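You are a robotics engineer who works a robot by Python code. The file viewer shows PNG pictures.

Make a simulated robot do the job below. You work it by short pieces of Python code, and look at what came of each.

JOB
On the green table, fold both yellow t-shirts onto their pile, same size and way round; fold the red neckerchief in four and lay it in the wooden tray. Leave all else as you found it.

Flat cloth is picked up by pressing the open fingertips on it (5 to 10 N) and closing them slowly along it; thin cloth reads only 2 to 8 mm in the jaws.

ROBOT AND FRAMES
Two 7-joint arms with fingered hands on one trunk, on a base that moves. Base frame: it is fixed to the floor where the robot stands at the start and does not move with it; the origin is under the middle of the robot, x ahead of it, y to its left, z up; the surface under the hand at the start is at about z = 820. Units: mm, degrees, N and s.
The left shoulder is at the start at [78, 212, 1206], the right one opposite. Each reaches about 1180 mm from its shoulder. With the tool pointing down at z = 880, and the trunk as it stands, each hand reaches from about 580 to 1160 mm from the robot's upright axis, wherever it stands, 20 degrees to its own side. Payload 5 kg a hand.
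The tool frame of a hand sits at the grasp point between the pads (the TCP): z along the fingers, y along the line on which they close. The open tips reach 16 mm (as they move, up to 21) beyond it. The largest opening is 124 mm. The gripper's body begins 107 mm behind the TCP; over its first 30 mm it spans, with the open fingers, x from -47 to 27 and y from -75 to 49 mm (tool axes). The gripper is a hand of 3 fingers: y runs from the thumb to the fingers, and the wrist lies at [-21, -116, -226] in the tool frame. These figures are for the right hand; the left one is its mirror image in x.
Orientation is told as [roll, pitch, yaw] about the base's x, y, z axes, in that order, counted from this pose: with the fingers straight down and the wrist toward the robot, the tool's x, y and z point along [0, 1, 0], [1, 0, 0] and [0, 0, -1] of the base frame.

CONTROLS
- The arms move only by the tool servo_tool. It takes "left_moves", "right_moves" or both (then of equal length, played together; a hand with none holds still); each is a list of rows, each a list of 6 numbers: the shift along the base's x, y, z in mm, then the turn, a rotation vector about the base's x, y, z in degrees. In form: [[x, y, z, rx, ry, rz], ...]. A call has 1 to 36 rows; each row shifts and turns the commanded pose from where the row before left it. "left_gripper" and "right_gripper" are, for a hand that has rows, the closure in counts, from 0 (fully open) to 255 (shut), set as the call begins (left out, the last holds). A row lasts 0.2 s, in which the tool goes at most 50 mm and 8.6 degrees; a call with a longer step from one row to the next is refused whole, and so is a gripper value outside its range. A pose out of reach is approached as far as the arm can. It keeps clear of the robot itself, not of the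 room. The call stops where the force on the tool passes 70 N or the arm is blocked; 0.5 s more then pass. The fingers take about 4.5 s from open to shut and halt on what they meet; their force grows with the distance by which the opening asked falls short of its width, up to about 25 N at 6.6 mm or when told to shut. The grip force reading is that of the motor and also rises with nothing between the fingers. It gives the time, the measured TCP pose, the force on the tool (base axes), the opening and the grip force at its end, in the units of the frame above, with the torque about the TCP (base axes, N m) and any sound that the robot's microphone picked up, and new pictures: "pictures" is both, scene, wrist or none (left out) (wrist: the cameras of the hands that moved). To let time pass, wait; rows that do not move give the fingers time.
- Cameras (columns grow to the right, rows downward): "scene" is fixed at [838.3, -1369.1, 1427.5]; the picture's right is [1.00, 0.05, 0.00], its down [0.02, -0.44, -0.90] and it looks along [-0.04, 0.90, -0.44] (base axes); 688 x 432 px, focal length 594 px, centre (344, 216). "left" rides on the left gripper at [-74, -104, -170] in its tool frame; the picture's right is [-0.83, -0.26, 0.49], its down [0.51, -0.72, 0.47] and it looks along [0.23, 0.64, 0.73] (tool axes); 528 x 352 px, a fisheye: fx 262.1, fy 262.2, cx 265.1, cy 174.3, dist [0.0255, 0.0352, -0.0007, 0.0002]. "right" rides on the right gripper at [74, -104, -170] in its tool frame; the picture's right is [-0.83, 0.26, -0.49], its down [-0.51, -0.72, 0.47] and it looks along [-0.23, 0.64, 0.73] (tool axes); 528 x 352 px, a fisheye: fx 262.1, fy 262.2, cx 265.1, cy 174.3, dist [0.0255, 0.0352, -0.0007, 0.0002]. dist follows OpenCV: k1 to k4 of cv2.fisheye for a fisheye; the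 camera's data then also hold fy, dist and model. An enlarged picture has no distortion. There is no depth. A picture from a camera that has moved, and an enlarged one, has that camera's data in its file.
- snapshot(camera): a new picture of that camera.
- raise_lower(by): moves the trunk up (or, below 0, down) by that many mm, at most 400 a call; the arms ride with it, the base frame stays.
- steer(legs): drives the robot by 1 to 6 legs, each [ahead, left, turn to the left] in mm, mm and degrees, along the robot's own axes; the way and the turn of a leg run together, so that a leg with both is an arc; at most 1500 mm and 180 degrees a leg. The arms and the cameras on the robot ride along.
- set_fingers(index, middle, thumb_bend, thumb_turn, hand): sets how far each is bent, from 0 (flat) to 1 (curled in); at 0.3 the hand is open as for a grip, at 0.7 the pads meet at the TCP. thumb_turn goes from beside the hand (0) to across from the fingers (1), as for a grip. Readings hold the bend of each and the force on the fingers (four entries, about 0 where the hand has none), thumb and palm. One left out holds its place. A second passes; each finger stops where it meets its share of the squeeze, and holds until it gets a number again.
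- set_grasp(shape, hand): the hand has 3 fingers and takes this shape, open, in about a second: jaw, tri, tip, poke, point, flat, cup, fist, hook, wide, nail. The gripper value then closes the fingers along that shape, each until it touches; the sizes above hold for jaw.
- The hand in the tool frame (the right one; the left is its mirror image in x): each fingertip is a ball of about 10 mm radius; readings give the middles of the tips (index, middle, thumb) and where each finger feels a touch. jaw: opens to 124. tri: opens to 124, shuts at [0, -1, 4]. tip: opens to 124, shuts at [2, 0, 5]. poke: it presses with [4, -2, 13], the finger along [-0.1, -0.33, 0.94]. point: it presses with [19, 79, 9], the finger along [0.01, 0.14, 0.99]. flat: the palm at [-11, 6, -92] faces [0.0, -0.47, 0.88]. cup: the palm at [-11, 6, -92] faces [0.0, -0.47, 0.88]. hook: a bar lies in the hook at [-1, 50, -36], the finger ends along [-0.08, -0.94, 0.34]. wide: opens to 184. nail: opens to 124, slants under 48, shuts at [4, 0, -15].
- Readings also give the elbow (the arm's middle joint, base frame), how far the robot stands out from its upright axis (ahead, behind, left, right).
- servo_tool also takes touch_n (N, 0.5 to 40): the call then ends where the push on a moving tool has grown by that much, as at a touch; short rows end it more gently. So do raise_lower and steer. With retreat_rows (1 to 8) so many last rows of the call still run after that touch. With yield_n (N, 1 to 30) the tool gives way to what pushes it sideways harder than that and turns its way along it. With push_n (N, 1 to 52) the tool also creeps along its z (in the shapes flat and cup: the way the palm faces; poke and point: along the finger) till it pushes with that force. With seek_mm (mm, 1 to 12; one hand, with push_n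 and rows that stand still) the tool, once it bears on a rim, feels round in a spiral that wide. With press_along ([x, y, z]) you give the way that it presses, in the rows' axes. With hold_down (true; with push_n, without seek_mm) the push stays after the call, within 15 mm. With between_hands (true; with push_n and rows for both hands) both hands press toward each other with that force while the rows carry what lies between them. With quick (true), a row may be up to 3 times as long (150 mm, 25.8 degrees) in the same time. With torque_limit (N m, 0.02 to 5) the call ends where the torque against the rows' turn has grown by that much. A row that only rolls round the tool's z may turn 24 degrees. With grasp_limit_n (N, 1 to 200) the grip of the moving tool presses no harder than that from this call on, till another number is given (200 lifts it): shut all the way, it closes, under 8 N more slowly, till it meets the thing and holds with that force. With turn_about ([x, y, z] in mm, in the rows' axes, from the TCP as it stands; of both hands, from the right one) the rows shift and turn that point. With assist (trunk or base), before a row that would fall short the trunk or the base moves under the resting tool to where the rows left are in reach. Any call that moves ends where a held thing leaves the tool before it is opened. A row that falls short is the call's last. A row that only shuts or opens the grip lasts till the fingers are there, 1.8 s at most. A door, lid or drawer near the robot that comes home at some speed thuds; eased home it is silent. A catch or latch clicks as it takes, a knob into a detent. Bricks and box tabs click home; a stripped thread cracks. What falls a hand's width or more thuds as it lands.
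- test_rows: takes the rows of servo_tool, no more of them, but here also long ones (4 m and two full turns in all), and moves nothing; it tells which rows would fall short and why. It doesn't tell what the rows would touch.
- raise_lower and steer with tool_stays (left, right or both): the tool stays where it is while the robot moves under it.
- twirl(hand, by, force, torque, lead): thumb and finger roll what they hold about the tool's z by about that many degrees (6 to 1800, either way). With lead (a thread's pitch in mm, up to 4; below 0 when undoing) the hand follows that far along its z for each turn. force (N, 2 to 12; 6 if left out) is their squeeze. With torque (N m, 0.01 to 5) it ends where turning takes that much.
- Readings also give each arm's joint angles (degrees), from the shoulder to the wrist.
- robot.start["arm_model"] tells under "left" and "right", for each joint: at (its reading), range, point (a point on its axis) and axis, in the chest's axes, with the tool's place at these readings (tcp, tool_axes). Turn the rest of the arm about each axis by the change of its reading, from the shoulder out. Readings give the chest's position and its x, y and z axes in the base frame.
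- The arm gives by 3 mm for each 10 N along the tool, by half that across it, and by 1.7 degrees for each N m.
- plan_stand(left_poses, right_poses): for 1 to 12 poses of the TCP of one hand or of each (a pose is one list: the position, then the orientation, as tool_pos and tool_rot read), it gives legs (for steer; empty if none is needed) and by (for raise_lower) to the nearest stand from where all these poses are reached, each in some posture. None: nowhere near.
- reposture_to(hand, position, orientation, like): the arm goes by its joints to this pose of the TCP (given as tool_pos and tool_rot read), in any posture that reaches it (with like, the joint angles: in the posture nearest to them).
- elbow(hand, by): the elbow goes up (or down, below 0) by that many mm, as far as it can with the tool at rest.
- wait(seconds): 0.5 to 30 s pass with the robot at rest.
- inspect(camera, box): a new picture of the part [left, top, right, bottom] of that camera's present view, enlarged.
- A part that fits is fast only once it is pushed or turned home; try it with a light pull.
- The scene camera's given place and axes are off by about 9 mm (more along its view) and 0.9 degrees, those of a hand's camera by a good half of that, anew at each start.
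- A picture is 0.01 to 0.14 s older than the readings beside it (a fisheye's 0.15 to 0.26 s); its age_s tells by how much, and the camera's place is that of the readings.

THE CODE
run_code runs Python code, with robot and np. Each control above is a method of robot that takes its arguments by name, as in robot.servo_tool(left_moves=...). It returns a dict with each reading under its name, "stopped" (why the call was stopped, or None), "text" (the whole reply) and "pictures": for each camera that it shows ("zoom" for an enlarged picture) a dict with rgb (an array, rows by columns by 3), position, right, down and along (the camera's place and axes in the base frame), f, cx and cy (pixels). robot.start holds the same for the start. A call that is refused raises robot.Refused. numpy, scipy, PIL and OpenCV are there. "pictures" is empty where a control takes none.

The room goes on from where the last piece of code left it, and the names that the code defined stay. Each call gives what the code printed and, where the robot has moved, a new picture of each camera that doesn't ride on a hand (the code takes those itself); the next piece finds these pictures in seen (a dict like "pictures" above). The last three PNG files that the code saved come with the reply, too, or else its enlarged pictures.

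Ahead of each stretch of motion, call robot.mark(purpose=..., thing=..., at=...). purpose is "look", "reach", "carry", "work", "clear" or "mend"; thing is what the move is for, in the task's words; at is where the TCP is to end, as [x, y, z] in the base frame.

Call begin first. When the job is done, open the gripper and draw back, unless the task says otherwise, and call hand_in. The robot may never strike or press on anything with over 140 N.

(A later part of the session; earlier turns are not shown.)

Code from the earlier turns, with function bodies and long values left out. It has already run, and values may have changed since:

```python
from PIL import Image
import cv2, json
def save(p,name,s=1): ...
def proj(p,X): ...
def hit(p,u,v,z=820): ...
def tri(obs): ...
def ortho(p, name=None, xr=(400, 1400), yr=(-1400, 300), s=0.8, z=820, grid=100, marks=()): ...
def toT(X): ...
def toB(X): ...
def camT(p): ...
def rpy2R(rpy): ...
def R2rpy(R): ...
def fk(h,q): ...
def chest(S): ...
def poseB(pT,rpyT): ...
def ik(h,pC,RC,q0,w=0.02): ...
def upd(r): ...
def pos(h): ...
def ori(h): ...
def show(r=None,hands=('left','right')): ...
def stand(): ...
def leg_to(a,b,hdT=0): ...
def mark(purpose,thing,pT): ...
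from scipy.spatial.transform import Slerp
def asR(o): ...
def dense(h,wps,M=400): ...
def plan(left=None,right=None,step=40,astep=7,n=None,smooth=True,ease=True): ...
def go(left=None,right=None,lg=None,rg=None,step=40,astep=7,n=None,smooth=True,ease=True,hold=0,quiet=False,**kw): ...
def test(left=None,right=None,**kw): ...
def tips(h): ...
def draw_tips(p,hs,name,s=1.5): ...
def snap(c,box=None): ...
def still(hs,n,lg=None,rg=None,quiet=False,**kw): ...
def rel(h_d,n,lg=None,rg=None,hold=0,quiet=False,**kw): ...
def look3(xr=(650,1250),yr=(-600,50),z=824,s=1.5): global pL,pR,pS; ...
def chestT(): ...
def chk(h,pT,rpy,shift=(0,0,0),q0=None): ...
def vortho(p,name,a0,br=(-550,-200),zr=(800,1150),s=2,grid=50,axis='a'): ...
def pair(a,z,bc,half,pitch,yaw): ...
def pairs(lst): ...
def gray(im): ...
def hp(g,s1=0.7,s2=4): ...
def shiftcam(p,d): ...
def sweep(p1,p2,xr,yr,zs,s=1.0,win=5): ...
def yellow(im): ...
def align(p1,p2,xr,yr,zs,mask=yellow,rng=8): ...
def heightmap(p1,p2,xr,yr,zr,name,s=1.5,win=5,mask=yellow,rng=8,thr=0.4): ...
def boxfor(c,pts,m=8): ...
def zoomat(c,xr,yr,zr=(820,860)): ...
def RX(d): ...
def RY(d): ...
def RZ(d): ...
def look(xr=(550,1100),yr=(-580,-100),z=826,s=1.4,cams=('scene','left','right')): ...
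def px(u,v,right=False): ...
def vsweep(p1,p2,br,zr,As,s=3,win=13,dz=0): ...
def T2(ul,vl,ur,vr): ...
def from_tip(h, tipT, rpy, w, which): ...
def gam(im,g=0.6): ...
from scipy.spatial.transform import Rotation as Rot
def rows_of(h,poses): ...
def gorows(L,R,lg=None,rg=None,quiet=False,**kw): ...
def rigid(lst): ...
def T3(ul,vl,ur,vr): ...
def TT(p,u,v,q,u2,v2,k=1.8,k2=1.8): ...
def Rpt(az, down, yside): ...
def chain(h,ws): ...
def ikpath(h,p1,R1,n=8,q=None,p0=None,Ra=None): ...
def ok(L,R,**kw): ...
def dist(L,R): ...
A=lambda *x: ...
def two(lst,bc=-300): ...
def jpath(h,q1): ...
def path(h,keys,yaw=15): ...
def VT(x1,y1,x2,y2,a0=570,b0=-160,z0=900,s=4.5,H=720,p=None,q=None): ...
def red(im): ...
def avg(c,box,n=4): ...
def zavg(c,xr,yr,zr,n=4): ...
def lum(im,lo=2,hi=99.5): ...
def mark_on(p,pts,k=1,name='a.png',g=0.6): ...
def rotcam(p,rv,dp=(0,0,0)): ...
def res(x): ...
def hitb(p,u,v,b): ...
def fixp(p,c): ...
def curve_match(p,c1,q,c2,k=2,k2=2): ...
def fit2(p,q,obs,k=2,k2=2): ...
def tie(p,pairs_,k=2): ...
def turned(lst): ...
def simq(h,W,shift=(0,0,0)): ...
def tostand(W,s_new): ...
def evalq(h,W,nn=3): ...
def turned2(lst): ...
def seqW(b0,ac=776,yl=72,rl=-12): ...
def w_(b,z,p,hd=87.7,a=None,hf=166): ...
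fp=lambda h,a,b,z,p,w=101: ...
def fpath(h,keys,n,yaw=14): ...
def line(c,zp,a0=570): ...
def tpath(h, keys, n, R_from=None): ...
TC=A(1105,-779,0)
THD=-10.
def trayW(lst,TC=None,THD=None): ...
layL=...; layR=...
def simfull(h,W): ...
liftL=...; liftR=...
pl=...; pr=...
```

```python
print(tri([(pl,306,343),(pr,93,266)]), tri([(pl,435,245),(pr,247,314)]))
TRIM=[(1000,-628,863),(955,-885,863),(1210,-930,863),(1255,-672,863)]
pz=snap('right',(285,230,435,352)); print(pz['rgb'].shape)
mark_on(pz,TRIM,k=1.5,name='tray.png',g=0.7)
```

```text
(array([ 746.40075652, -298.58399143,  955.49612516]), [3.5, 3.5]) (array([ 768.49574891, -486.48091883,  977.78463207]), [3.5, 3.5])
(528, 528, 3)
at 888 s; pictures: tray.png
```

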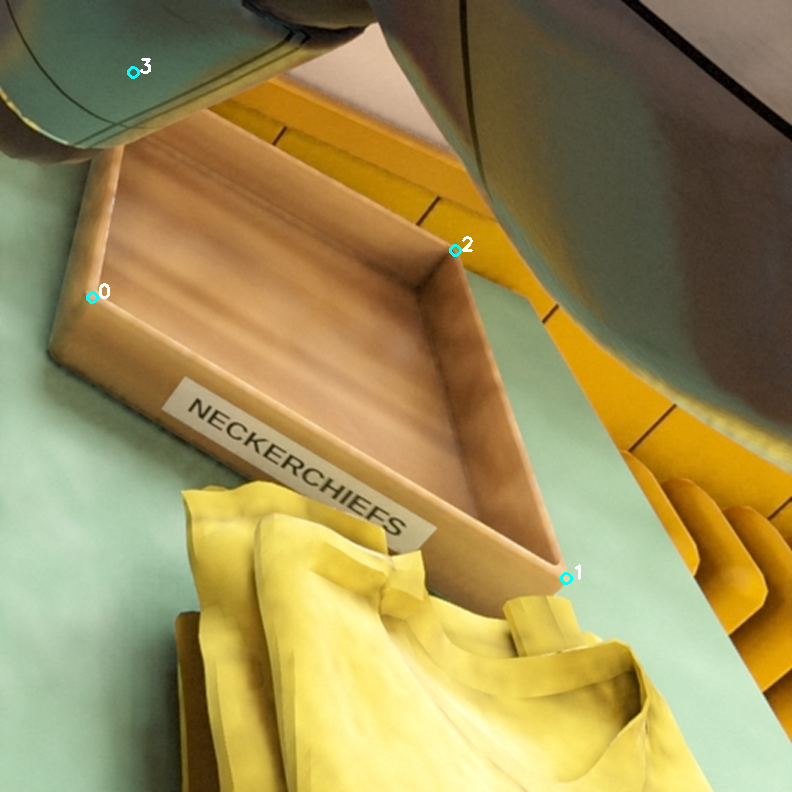

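```python
pz=zoomat('scene',(600,900),(-500,-260),(900,1200))
print(tri([(pl,306,343),(pr,93,266),(pz,399/1.4,322/1.4)]), tri([(pl,435,245),(pr,247,314),(pz,257/1.4,441/1.4)]))
stN=(160,-612,-10)
cN=A(stN[0],stN[1],0)+RZ(stN[2])@A(750-46.6,0,1115)
mark('carry','red neckerchief',cN)
lg_=leg_to(*stN); print(lg_,cN)
upd(robot.steer(legs=[lg_])); show(); print(stand())
pl=snap('left'); pr=snap('right')
im=Image.new('RGB',(1056,352)); im.paste(Image.fromarray(mark_on(pl,TRIM,1,None,0.7)),(0,0)); im.paste(Image.fromarray(mark_on(pr,TRIM,1,None,0.7)),(528,0)); im=im.resize((1584,528),Image.LANCZOS); im.save('hands.png')
```

```text
(array([ 750.39991652, -293.75875827,  956.05061094]), [8.3, 4.1, 10.9]) (array([ 775.71585985, -486.3533081 ,  971.93997512]), [6.5, 2.7, 6.5])
[132.82935966106967, -217.9745177916647, -10.100000000000001] [ 852.71377347 -734.14412817 1115.        ]
t 890.8 stopped: None
  left [ 862.1 -672.4 1114.6] [-11.5 -30.2 -14.4] F [-1.3 -0.4 -0.7] w 0.0 gf 16.1 ff [0.1, 0.0, 0.1, 0.1, 0.0, 0.1] q [105.  53. -90. 131.  17. -66.  92.] el [ 629. -116. 1257.]
  right [ 838.6 -806.7 1114.4] [ 12.1 -30.2  -6.8] F [ 0.4 -0.2  0.1] w 0.0 gf 15.5 ff [0.0, 0.0, 0.1, 0.0, 0.1, 0.0] q [ 81.  50. -62. 131.  18. -70.  75.] el [  404. -1219.  1137.]
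[ 161.03330554 -609.99321677  -10.4       ]
at 891 s; pictures: scene, hands.png
```

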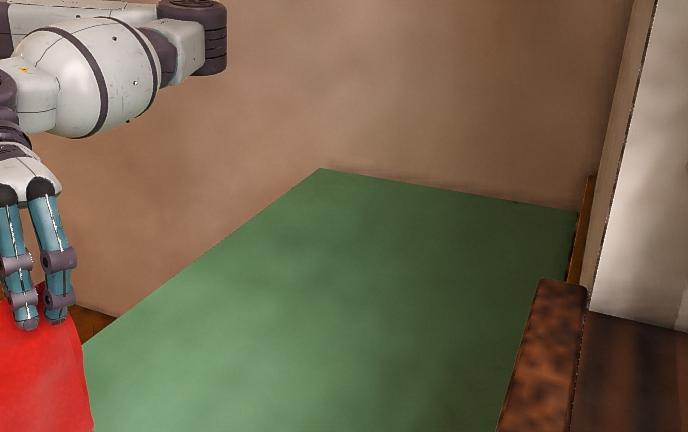

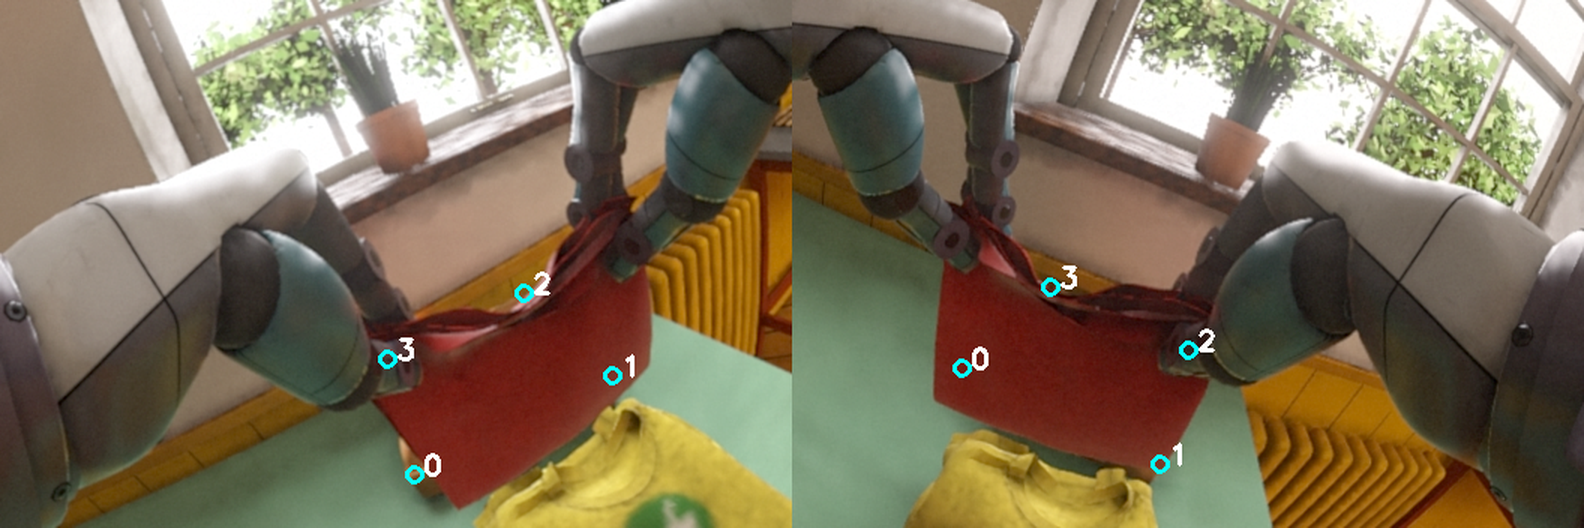

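```python
WL,WR=trayW([(-110,3,1105,-30,68),(20,5,1065,-30,68),(72,5,1022,-30,68)])
for h,W in (('left',WL),('right',WR)): print(h,evalq(h,W))
if ok(WL,WR,step=28):
    mark('carry','red neckerchief',(WL[-1][0]+WR[-1][0])/2)
    go(WL,WR,step=28)
    pl=snap('left'); pr=snap('right')
    im=Image.new('RGB',(2112,704)); im.paste(Image.fromarray(mark_on(pl,TRIM,2,None,0.7)),(0,0)); im.paste(Image.fromarray(mark_on(pr,TRIM,2,None,0.7)),(1056,0)); im.save('hands.png')
```

```text
left (0, np.float64(35.0), [[106.0, 46.0, -90.0, 109.0, 21.0, -52.0, 86.0], [105.0, 36.0, -91.0, 85.0, 23.0, -38.0, 81.0], [102.0, 31.0, -91.0, 72.0, 23.0, -31.0, 80.0]])
right (0, np.float64(36.0), [[86.0, 41.0, -64.0, 108.0, 21.0, -57.0, 67.0], [89.0, 32.0, -66.0, 84.0, 23.0, -44.0, 60.0], [89.0, 27.0, -67.0, 71.0, 24.0, -36.0, 58.0]])
t 894.3 stopped: None
  left [1188.  -718.6 1022.6] [-11.8 -30.3 -13.9] F [-1.1 -0.1 -0.2] w 0.0 gf 16.1 ff [0.0, 0.1, 0.0, 0.0, 0.0, 0.0] q [103.  30. -92.  72.  23. -30.  80.] el [ 708. -279. 1223.]
  right [1164.4 -853.2 1022.9] [ 11.5 -30.2  -5.9] F [ 0.3 -0.1  0.4] w 0.0 gf 15.7 ff [0.0, 0.0, 0.0, 0.0, 0.0, 0.1] q [ 89.  27. -67.  71.  24. -36.  57.] el [  548. -1085.  1134.]
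at 895 s; pictures: scene
```

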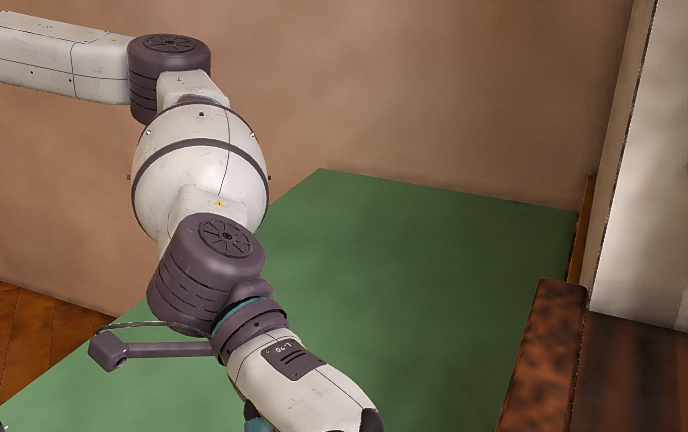

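```python
pl=snap('left'); pr=snap('right')
mark_on(pl,TRIM,2,'l.png',0.7); mark_on(pr,TRIM,2,'r.png',0.7); print('ok')
```

```text
ok
at 895 s; pictures: l.png, r.png
```

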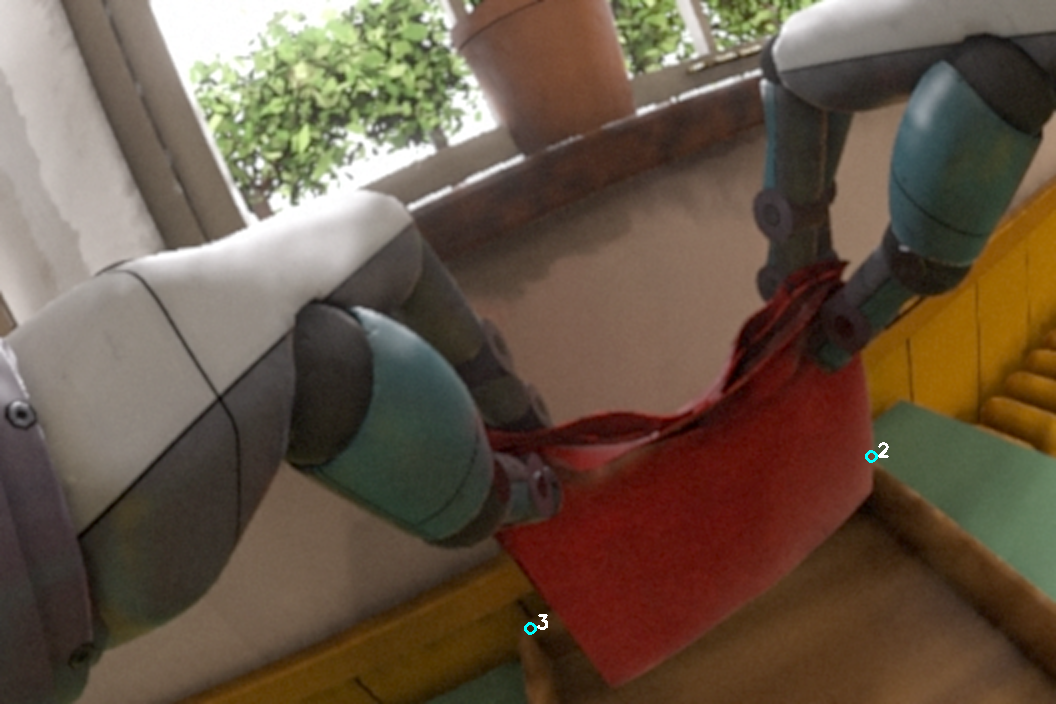

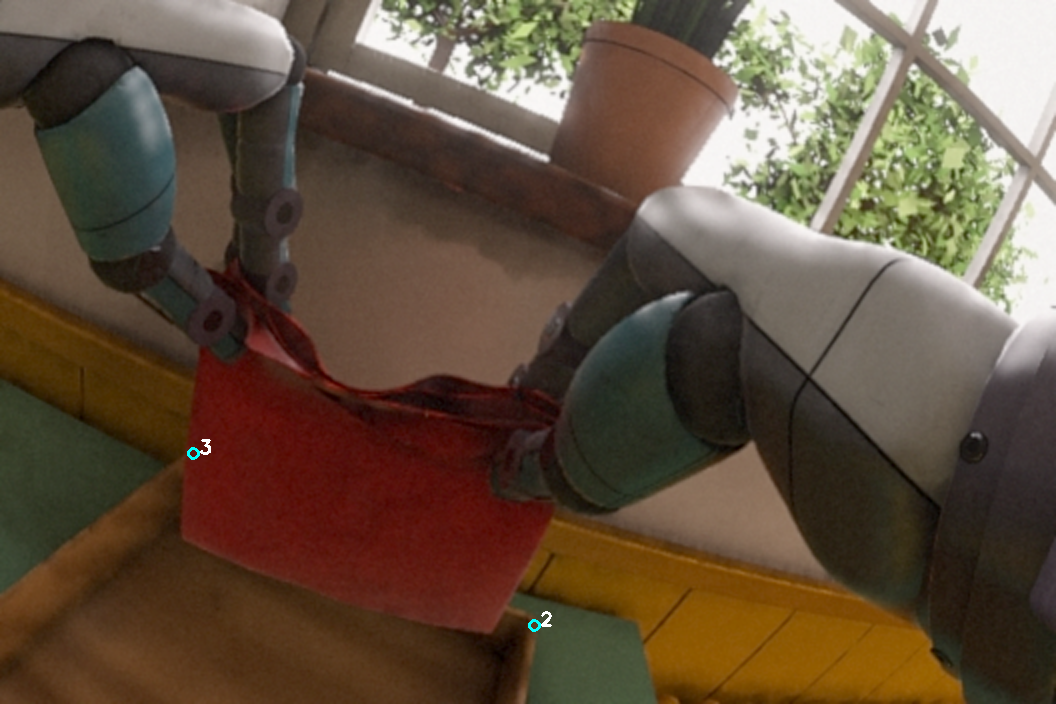

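```python
def toU(p): return (RZ(-THD)@(np.array(p,float)-TC)).round(1)
c1=tri([(pl,613/2,685/2),(pr,181/2,537/2)]); c2=tri([(pl,873/2,490/2),(pr,491/2,633/2)])
print(toU(c1[0]),c1[1],toU(c2[0]),c2[1])
def trayp(u,v,z): return TC+RZ(THD)@A(u,v,z)
def drawtray(p,name,k=1.5,g=0.55):
    im=cv2.resize(gam(p['rgb'],g),None,fx=k,fy=k,interpolation=cv2.INTER_CUBIC)
    for hw,z,col in ((130,863,(0,255,255)),(122,863,(0,255,0)),(122,825,(255,0,255))):
        cs=[(hw,hw),(hw,-hw),(-hw,-hw),(-hw,hw),(hw,hw)]
        for i in range(4):
            for s in np.linspace(0,1,25):
                u_=proj(p,trayp(cs[i][0]+(cs[i+1][0]-cs[i][0])*s,cs[i][1]+(cs[i+1][1]-cs[i][1])*s,z))*k
                if u_[0]>0: cv2.circle(im,(int(u_[0]),int(u_[1])),2,col,-1)
    Image.fromarray(im).save(name)
zl=snap('left',(220,180,528,352)); zr=snap('right',(0,180,320,352))
print(zl['rgb'].shape)
drawtray(zl,'l.png',2); drawtray(zr,'r.png',2)
```

```text
[ 65.1  90.  861.9] [0.6, 0.6] [ 86.9 -97.4 885.9] [2.1, 2.1]
(528, 528, 3)
at 895 s; pictures: l.png, r.png
```

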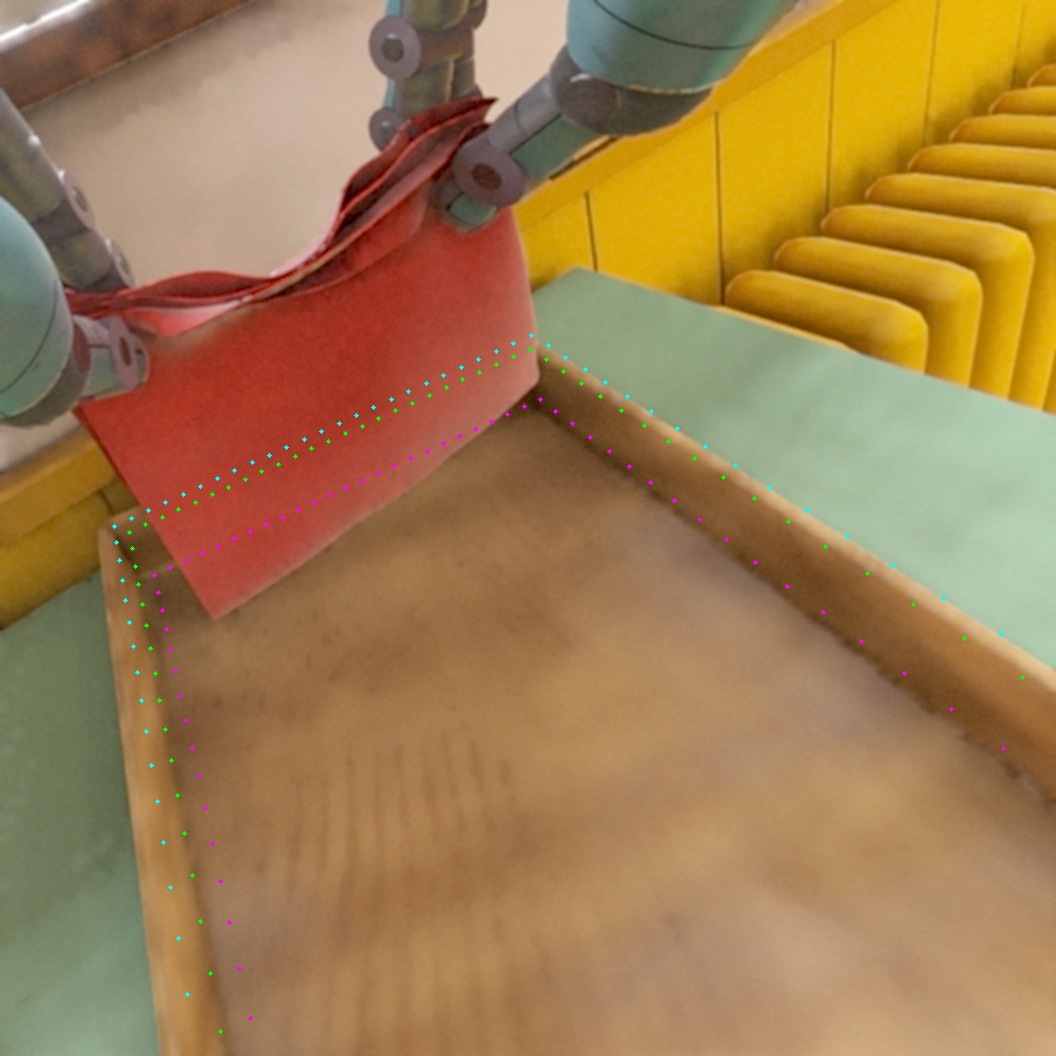

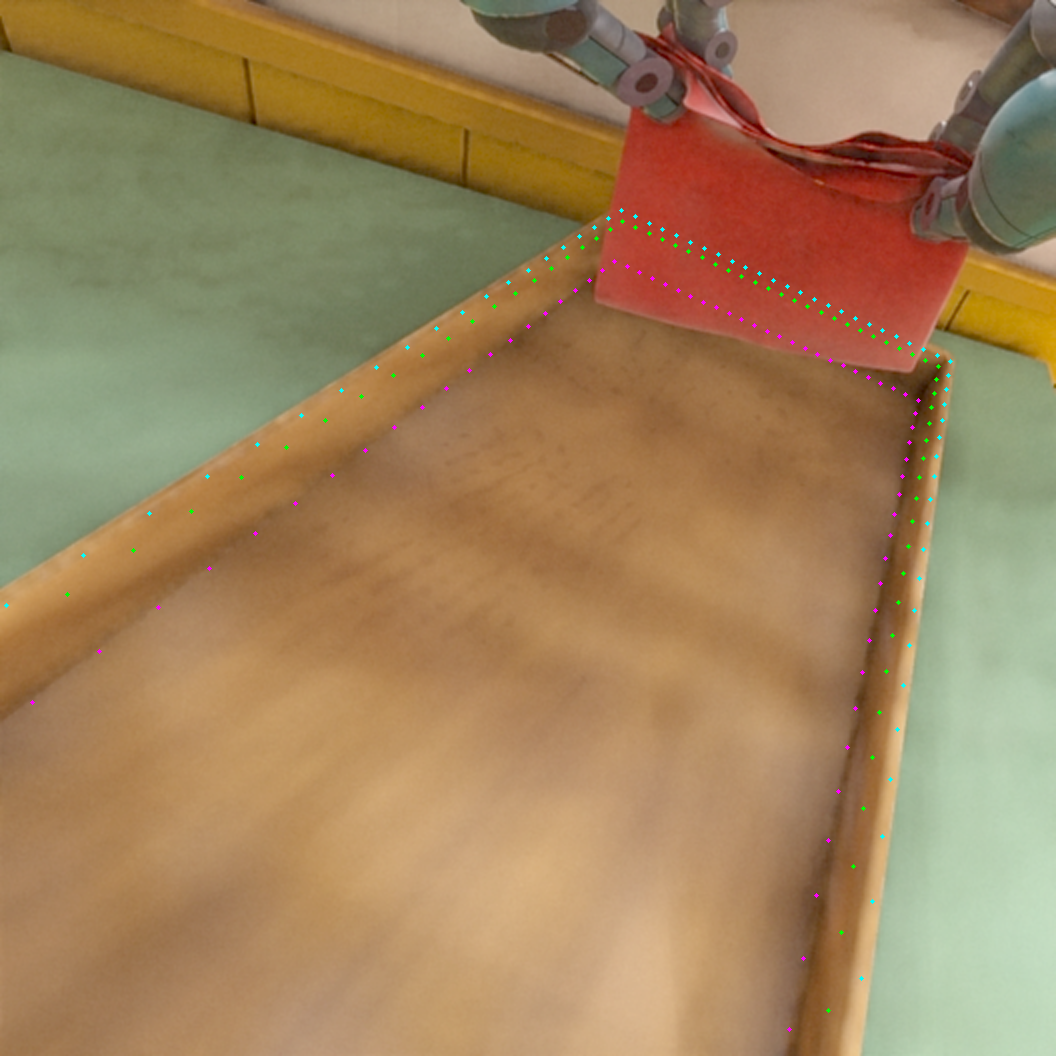

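```python
def trayW2(lst):
    out=[]
    for u,v,z,pi,dh,hf in lst:
        c=TC+RZ(THD)@A(u,v,0); out.append((c[0],c[1],z,pi,THD+dh,hf))
    return rigid(out)
WL,WR=trayW2([(87,10,990,-30,1,68),(80,11,972,-30,2,68),(56,10,950,-30,3,68),(14,7,915,-29,4,68)])
for h,W in (('left',WL),('right',WR)): print(h,evalq(h,W))
if ok(WL,WR,step=12):
    mark('carry','red neckerchief',(WL[-1][0]+WR[-1][0])/2)
    go(WL,WR,step=12)
    zl=snap('left',(220,150,500,352)); zr=snap('right',(30,150,320,352))
    drawtray(zl,'l.png',1.8); drawtray(zr,'r.png',1.8)
```

```text
left (0, np.float64(43.0), [[100.0, 28.0, -91.0, 68.0, 20.0, -29.0, 82.0], [98.0, 29.0, -90.0, 69.0, 16.0, -30.0, 84.0], [95.0, 31.0, -88.0, 73.0, 11.0, -34.0, 87.0], [91.0, 33.0, -87.0, 80.0, 6.0, -39.0, 90.0]])
right (0, np.float64(40.0), [[88.0, 24.0, -68.0, 65.0, 24.0, -31.0, 56.0], [87.0, 24.0, -68.0, 65.0, 24.0, -29.0, 56.0], [84.0, 26.0, -68.0, 69.0, 21.0, -29.0, 58.0], [80.0, 29.0, -67.0, 76.0, 18.0, -30.0, 61.0]])
t 899.2 stopped: None
  left [1127.5 -707.2  914. ] [-11.7 -29.5  -9.7] F [-1.3 -0.3 -0.7] w 0.0 gf 15.8 ff [0.1, 0.0, 0.1, 0.1, 0.0, 0.0] q [ 90.  33. -87.  80.   6. -39.  91.] el [ 681. -257. 1142.]
  right [1112.5 -840.9  914.2] [ 11.6 -29.6  -2.2] F [ 0.1 -0.2  0.1] w 0.0 gf 16.1 ff [0.1, 0.0, 0.0, 0.0, 0.0, 0.0] q [ 79.  29. -66.  76.  17. -31.  60.] el [  506. -1095.  1072.]
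at 899 s; pictures: scene, l.png, r.png
```

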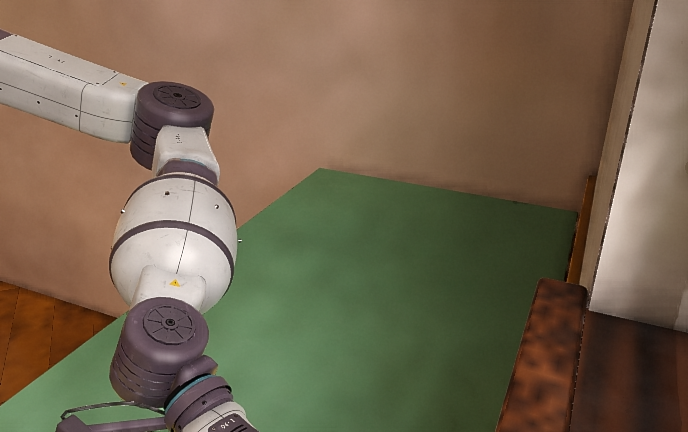

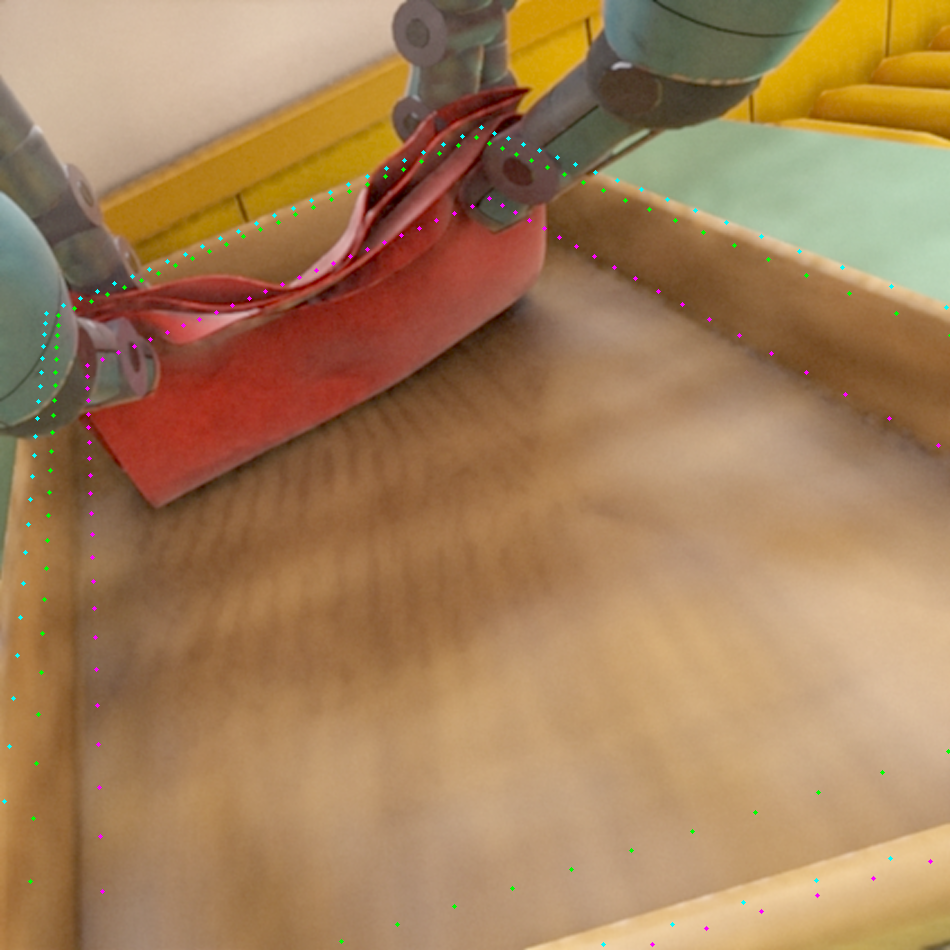

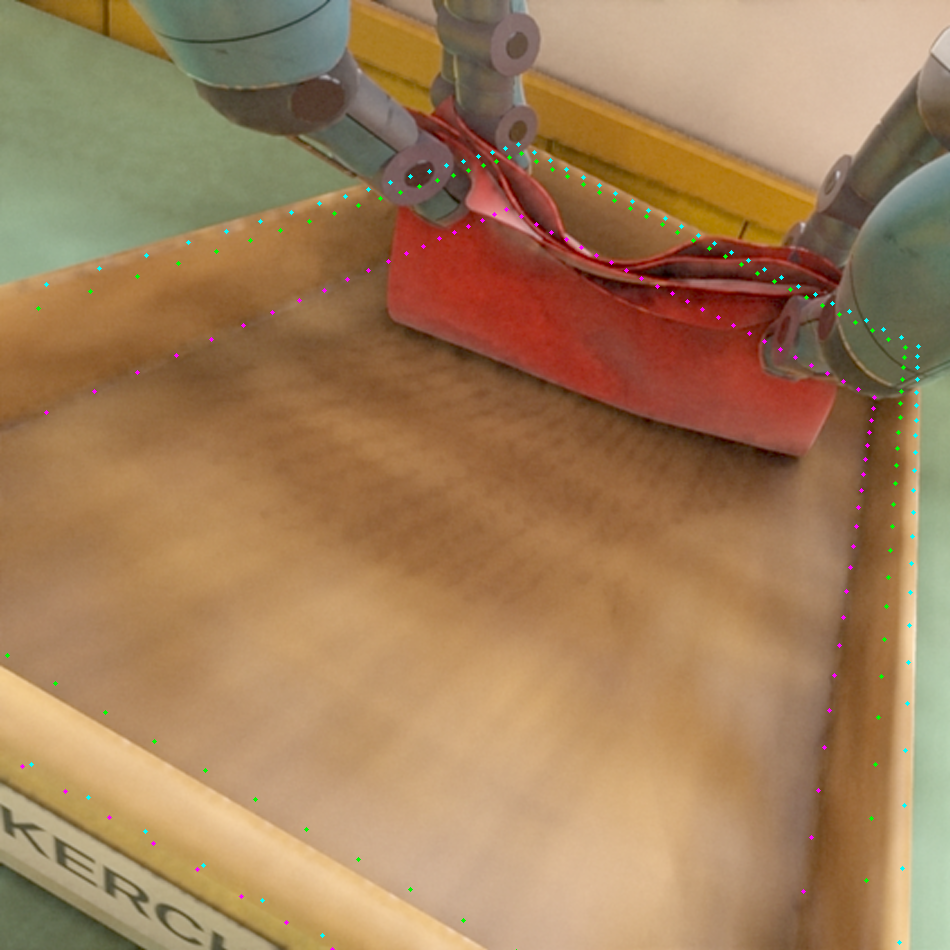

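```python
k=1.8
for p,uv in ((zr,(0,667)),(zr,(490,950)),(zl,(530,950)),(zl,(950,823))): print('near rim inner',toU(hit(p,uv[0]/k,uv[1]/k,863)))
print('left bend',toU(tri([(zl,158/k,507/k),(zr,388/k,318/k)])[0]),toU(hit(zl,158/k,507/k,830)))
print('right bend',toU(tri([(zl,530/k,292/k),(zr,803/k,456/k)])[0]),toU(hit(zr,803/k,456/k,830)))
for p,uv in ((zl,(80,800)),(zl,(85,500)),(zr,(0,432)),(zr,(300,295)),(zl,(880,415)),(zl,(620,270)),(zr,(803,900)),(zr,(860,480))): print('floor edge',toU(hit(p,uv[0]/k,uv[1]/k,825)))
print(tips('left'),tips('right'))
print([toU(x_) for x_ in tips('left')],[toU(x_) for x_ in tips('right')])
```

```text
near rim inner [-123.4   39.6  863. ]
near rim inner [-123.2  -56.9  863. ]
near rim inner [-128.5   32.2  863. ]
near rim inner [-128.5  -32.2  863. ]
left bend [ 10.4  92.1 826.6] [  6.4  91.1 830. ]
right bend [ 51.2 -91.1 823.4] [ 47.7 -90.3 830. ]
floor edge [-72.4 128.1 825. ]
floor edge [ 28.4 124.9 825. ]
floor edge [-79.7 122.5 825. ]
floor edge [  2.6 124.8 825. ]
floor edge [ -49.1 -121.5  825. ]
floor edge [  38.1 -122.1  825. ]
floor edge [ -82.9 -122.1  825. ]
floor edge [  56.6 -120.6  825. ]
[[1131.5 -717.7  913.7]
 [1139.  -695.3  910.6]
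 [1117.6 -706.2  903.5]] [[1120.9 -831.4  914. ]
 [1121.7 -854.7  908. ]
 [1104.4 -839.5  903.5]]
[array([ 15.5,  65. , 913.7]), array([ 18.9,  88.3, 910.6]), array([-2.000e-01,  7.390e+01,  9.035e+02])] [array([ 24.8, -48.8, 914. ]), array([ 29.6, -71.7, 908. ]), array([  9.9, -59.7, 903.5])]
at 899 s; pictures: none, as the robot has not moved
```

```python
WL,WR=trayW2([(-16,4,884,-27,5,68),(-40,1,858,-26,6,68)])
for h,W in (('left',WL),('right',WR)): print(h,evalq(h,W))
if ok(WL,WR,step=11):
    mark('carry','red neckerchief',(WL[-1][0]+WR[-1][0])/2)
    go(WL,WR,step=11)
    zl=snap('left',(220,150,500,352)); zr=snap('right',(30,150,320,352))
    drawtray(zl,'l.png',1.8); drawtray(zr,'r.png',1.8)
    print(toU(zl['position']),toU(zr['position']))
```

```text
left (0, np.float64(57.0), [[88.0, 34.0, -87.0, 84.0, 5.0, -42.0, 92.0], [86.0, 35.0, -87.0, 86.0, 2.0, -45.0, 94.0]])
right (0, np.float64(54.0), [[77.0, 31.0, -67.0, 79.0, 18.0, -31.0, 60.0], [75.0, 32.0, -67.0, 81.0, 17.0, -30.0, 60.0]])
t 901.6 stopped: None
  left [1070.1 -703.6  858.1] [-11.9 -26.3  -8.2] F [-0.9 -0.2 -0.5] w 0.0 gf 16.5 ff [0.1, 0.0, 0.0, 0.0, 0.1, 0.1] q [ 86.  35. -87.  86.   3. -44.  94.] el [ 663. -240. 1112.]
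  right [1061.5 -839.3  859.2] [ 12.1 -26.2  -0.3] F [ 0.1 -0.1 -0.2] w 0.0 gf 15.9 ff [0.0, 0.1, 0.0, 0.1, 0.0, 0.0] q [ 75.  33. -68.  80.  18. -30.  60.] el [  475. -1116.  1053.]
[-219.9   25.6  976.8] [-210.2  -67.6  975.7]
at 902 s; pictures: scene, l.png, r.png
```

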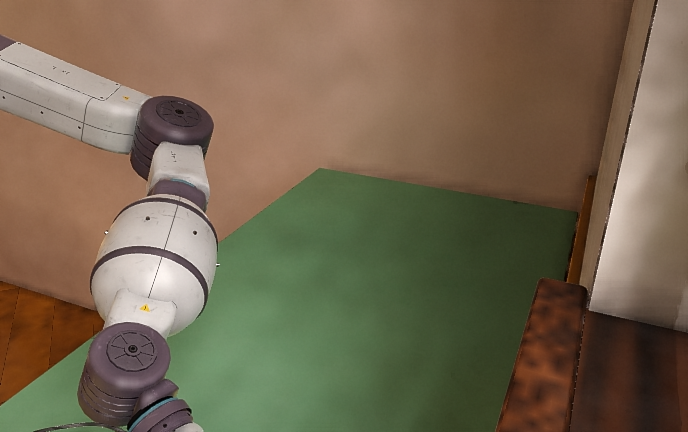

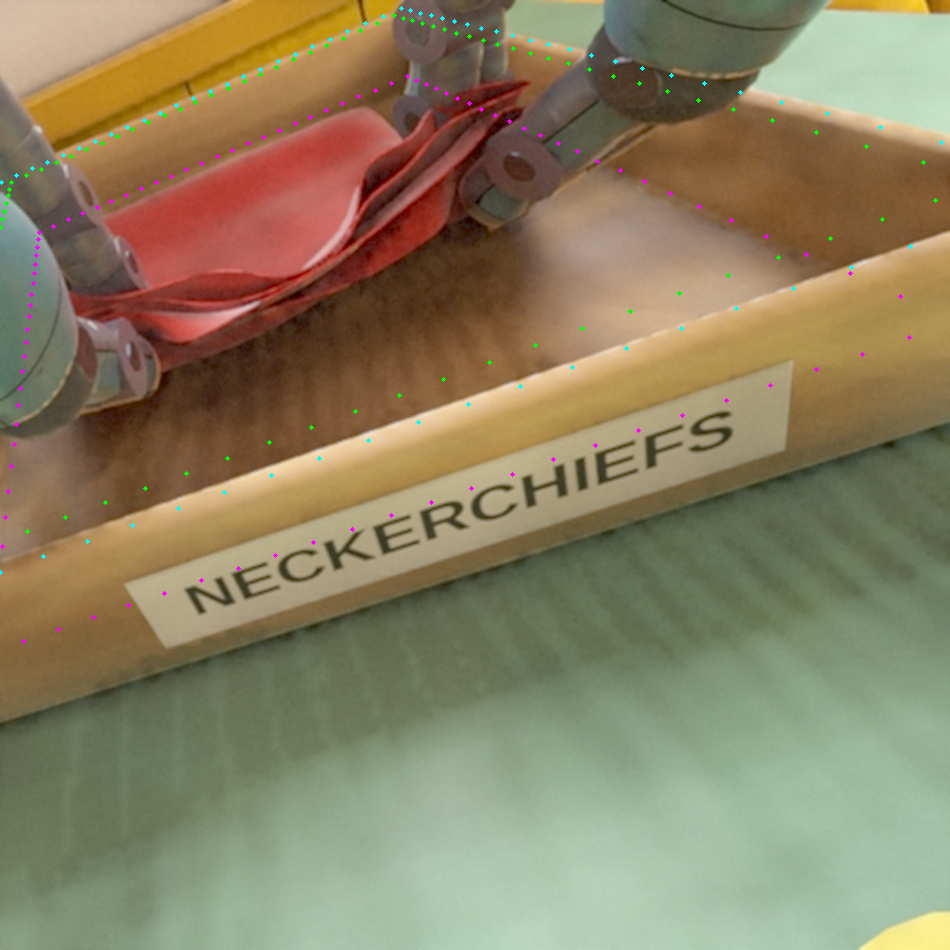

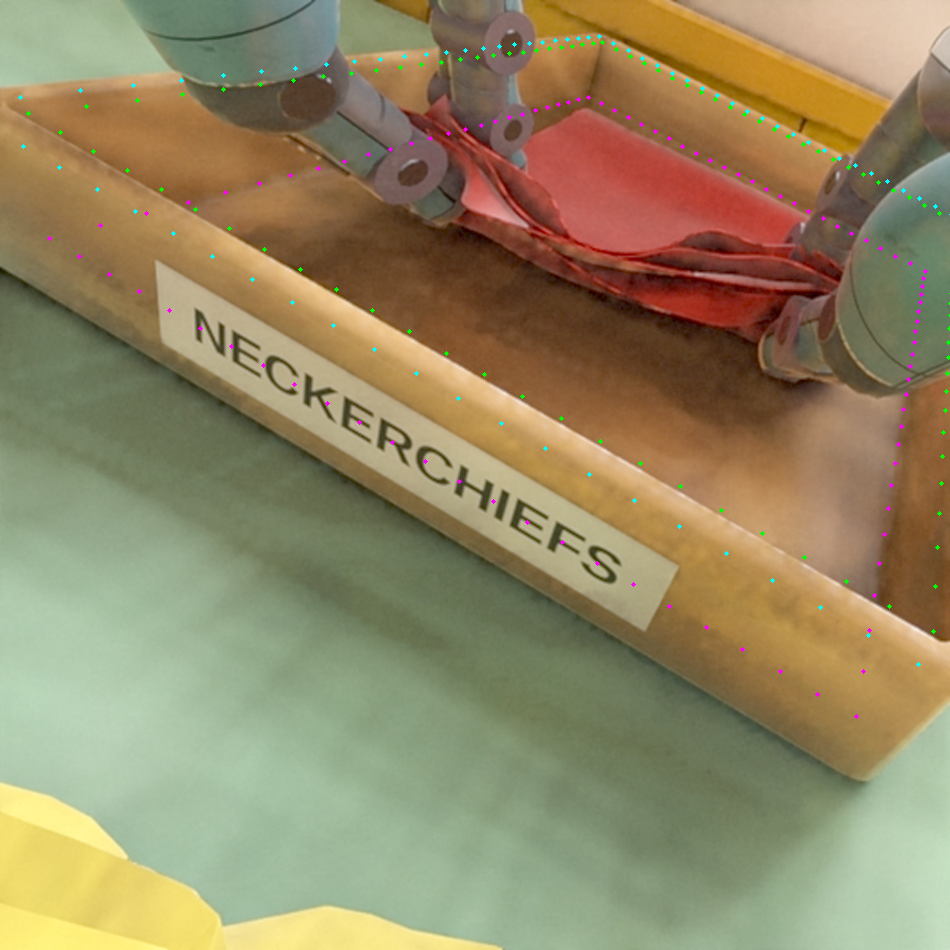

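```python
k=1.8
print('far-left',toU(hit(zr,582/k,108/k,835)),'far edge',toU(hit(zr,805/k,212/k,835)),toU(hit(zl,105/k,215/k,835)),'far-right',toU(hit(zl,372/k,107/k,835)),toU(hit(zl,400/k,133/k,835)),toU(hit(zr,530/k,138/k,835)))
print([toU(x_) for x_ in tips('left')],[toU(x_) for x_ in tips('right')])
print('L corner', toU(tri([(zr,410/k,112/k),(zl,70/k,296/k)])[0]))
print('R corner',toU(tri([(zl,528/k,83/k),(zr,840/k,268/k)])[0]))
```

```text
far-left [ 82.3 101.3 835. ] far edge [ 96.5 -41.  835. ] [ 85.6  73.3 835. ] far-right [ 80.7 -82.6 835. ] [ 41.9 -78.2 835. ] [ 25.2  90.6 835. ]
[array([-41.5,  58.8, 857.5]), array([-38.8,  82.1, 854.1]), array([-58.1,  67.2, 848.1])] [array([-26.2, -55.9, 858.6]), array([-20.9, -78.5, 852.3]), array([-41.2, -67.3, 849. ])]
L corner [-65.2  70.7 880.7]
R corner [-66.2 -70.6 896. ]
at 902 s; pictures: none, as the robot has not moved
```

```python
W1L,W1R=trayW2([(-42,1,860,-26,6,68)])
W2L,W2R=trayW2([(-78,-2,895,-26,6,68),(-104,-2,960,-26,5,74),(-135,0,1090,-26,0,90)])
for h,W in (('left',W1L+W2L),('right',W1R+W2R)): print(h,evalq(h,W))
if ok(W1L+W2L,W1R+W2R,step=30):
    mark('clear','red neckerchief',(W2L[-1][0]+W2R[-1][0])/2)
    r_=go(W1L,W1R,lg=200,rg=200,n=5)
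    if not r_['stopped'] or 'left' in str(r_['stopped']):
        go(W2L,W2R,lg=120,rg=120,step=30)
    zl=snap('left',(220,150,500,352)); zr=snap('right',(30,150,320,352))
    save(zl,'l.png',1.8); save(zr,'r.png',1.8)
```

```text
left (0, np.float64(33.0), [[86.0, 35.0, -87.0, 87.0, 3.0, -45.0, 94.0], [87.0, 38.0, -87.0, 95.0, 4.0, -50.0, 94.0], [92.0, 42.0, -87.0, 104.0, 10.0, -54.0, 91.0], [102.0, 49.0, -86.0, 111.0, 26.0, -53.0, 81.0]])
right (0, np.float64(33.0), [[75.0, 33.0, -68.0, 81.0, 17.0, -30.0, 61.0], [75.0, 37.0, -67.0, 90.0, 17.0, -36.0, 62.0], [77.0, 41.0, -66.0, 99.0, 20.0, -43.0, 63.0], [84.0, 45.0, -62.0, 111.0, 26.0, -59.0, 65.0]])
t 902.9 stopped: None
  left [1068.9 -702.7  859.9] [-11.9 -26.3  -7.6] F [-1.  -0.3 -0.4] w 27.5 gf 0.1 ff [0.0, 0.0, 0.0, 0.0, 0.1, 0.1] q [ 86.  35. -87.  87.   3. -45.  94.] el [ 663. -239. 1112.]
  right [1058.4 -838.1  858.4] [ 12.1 -26.1  -0.4] F [ 0.2 -0.2  0.4] w 28.6 gf 0.1 ff [0.1, 0.0, 0.0, 0.1, 0.0, 0.0] q [ 75.  33. -68.  81.  17. -30.  61.] el [  473. -1117.  1052.]
t 905.4 stopped: None
  left [ 988.6 -666.5 1090.2] [-11.8 -26.4 -13.5] F [-1.1 -0.2 -0.3] w 63.5 gf 0.0 ff [0.0, 0.1, 0.0, 0.0, 0.0, 0.0] q [102.  49. -85. 112.  25. -54.  81.] el [ 647. -143. 1237.]
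  right [ 957.4 -844.4 1091.3] [ 11.7 -26.5  -6.1] F [ 0.4 -0.1  0.3] w 64.1 gf 0.1 ff [0.0, 0.0, 0.0, 0.0, 0.0, 0.0] q [ 84.  44. -62. 111.  26. -59.  65.] el [  444. -1194.  1137.]
at 905 s; pictures: scene, l.png, r.png
```

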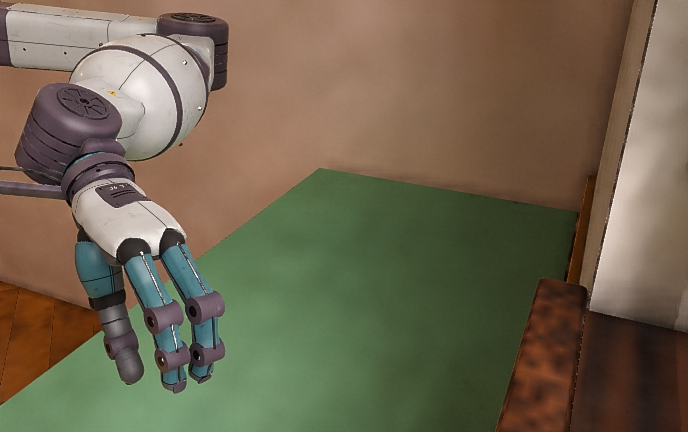

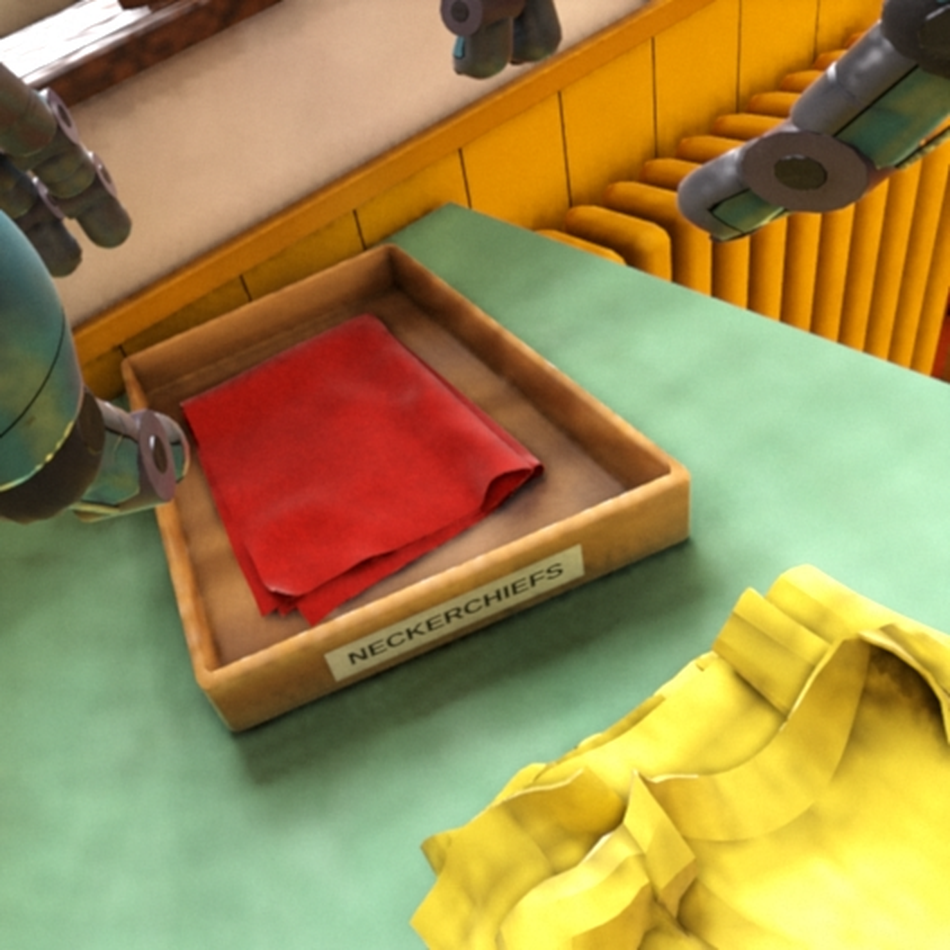

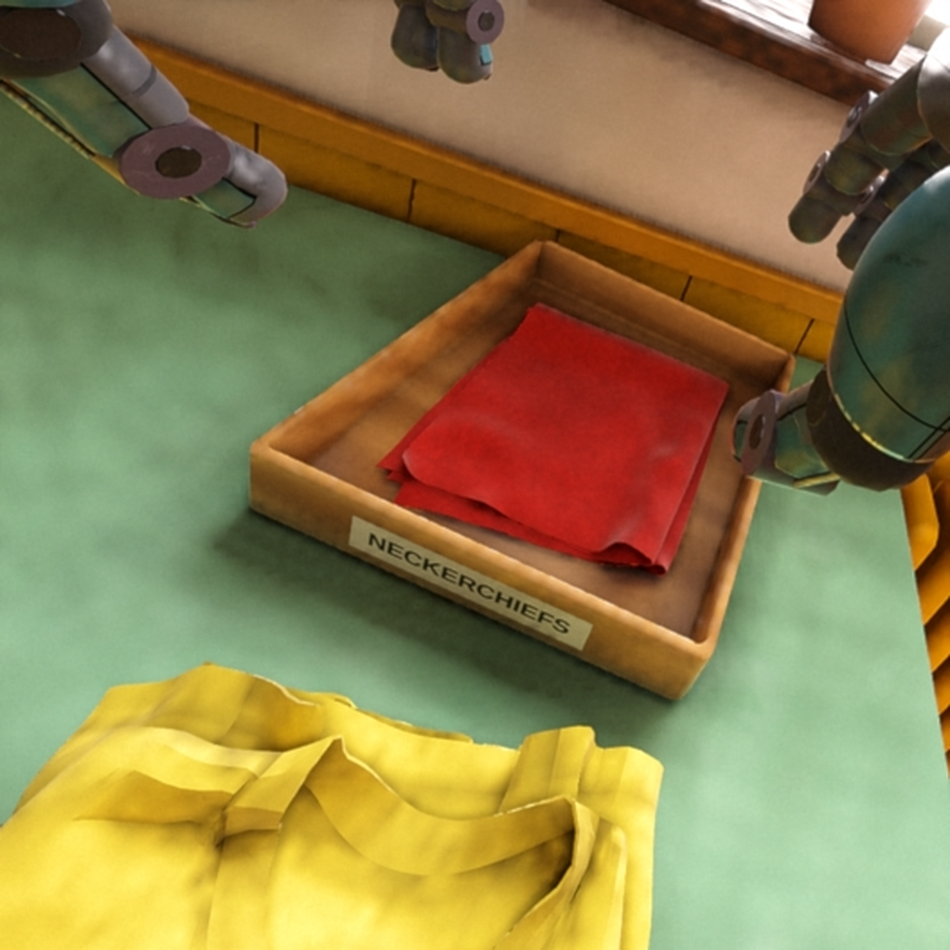

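```python
zl2=zoomat('left',(980,1240),(-910,-650),(825,865)); zr2=zoomat('right',(980,1240),(-910,-650),(825,865))
o1=ortho(zl2,None,xr=(940,1280),yr=(-950,-610),s=2.2,z=830,grid=50); o2=ortho(zr2,None,xr=(940,1280),yr=(-950,-610),s=2.2,z=830,grid=50)
Image.fromarray(np.hstack([o1,o2])).save('o.png')
k=1.8
for nm,a_,b_ in (('far-left',(180,404),(538,304)),('far-right',(370,313),(729,382)),('near-right',(543,467),(666,571)),('near-left top',(268,590),(402,457)),('near-left 2',(263,614),(378,466)),('near-left bottom',(311,623),(395,502))):
    X,e=tri([(zl,a_[0]/k,a_[1]/k),(zr,b_[0]/k,b_[1]/k)]); print(nm,toU(X),e)
for nm,a_,b_,ref in (('tray NL',(205,684),(262,452),TRIM[0]),('tray NR',(686,468),(710,652),TRIM[1]),('tray FR',(390,244),(794,354),TRIM[2]),('tray FL',(123,358),(543,240),TRIM[3])):
    X,e=tri([(zl,a_[0]/k,a_[1]/k),(zr,b_[0]/k,b_[1]/k)]); print(nm,X.round(),e,ref)
```

```text
far-left [107.7 105.9 816.7] [0.8, 0.8]
far-right [114.7 -85.1 818. ] [3.6, 3.6]
near-right [-67.4 -96.4 815.9] [3.3, 3.3]
near-left top [-65.2  93.1 809.5] [1.6, 1.6]
near-left 2 [-74.3 101.9 805.3] [1.9, 1.9]
near-left bottom [-90.   76.3 805.7] [2.1, 2.1]
tray NL [1019. -619.  837.] [2.4, 2.4] (1000, -628, 863)
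tray NR [ 960. -887.  860.] [2.7, 2.7] (955, -885, 863)
tray FR [1220. -931.  859.] [4.0, 4.0] (1210, -930, 863)
tray FL [1287. -669.  847.] [1.0, 1.0] (1255, -672, 863)
at 905 s; pictures: o.png
```

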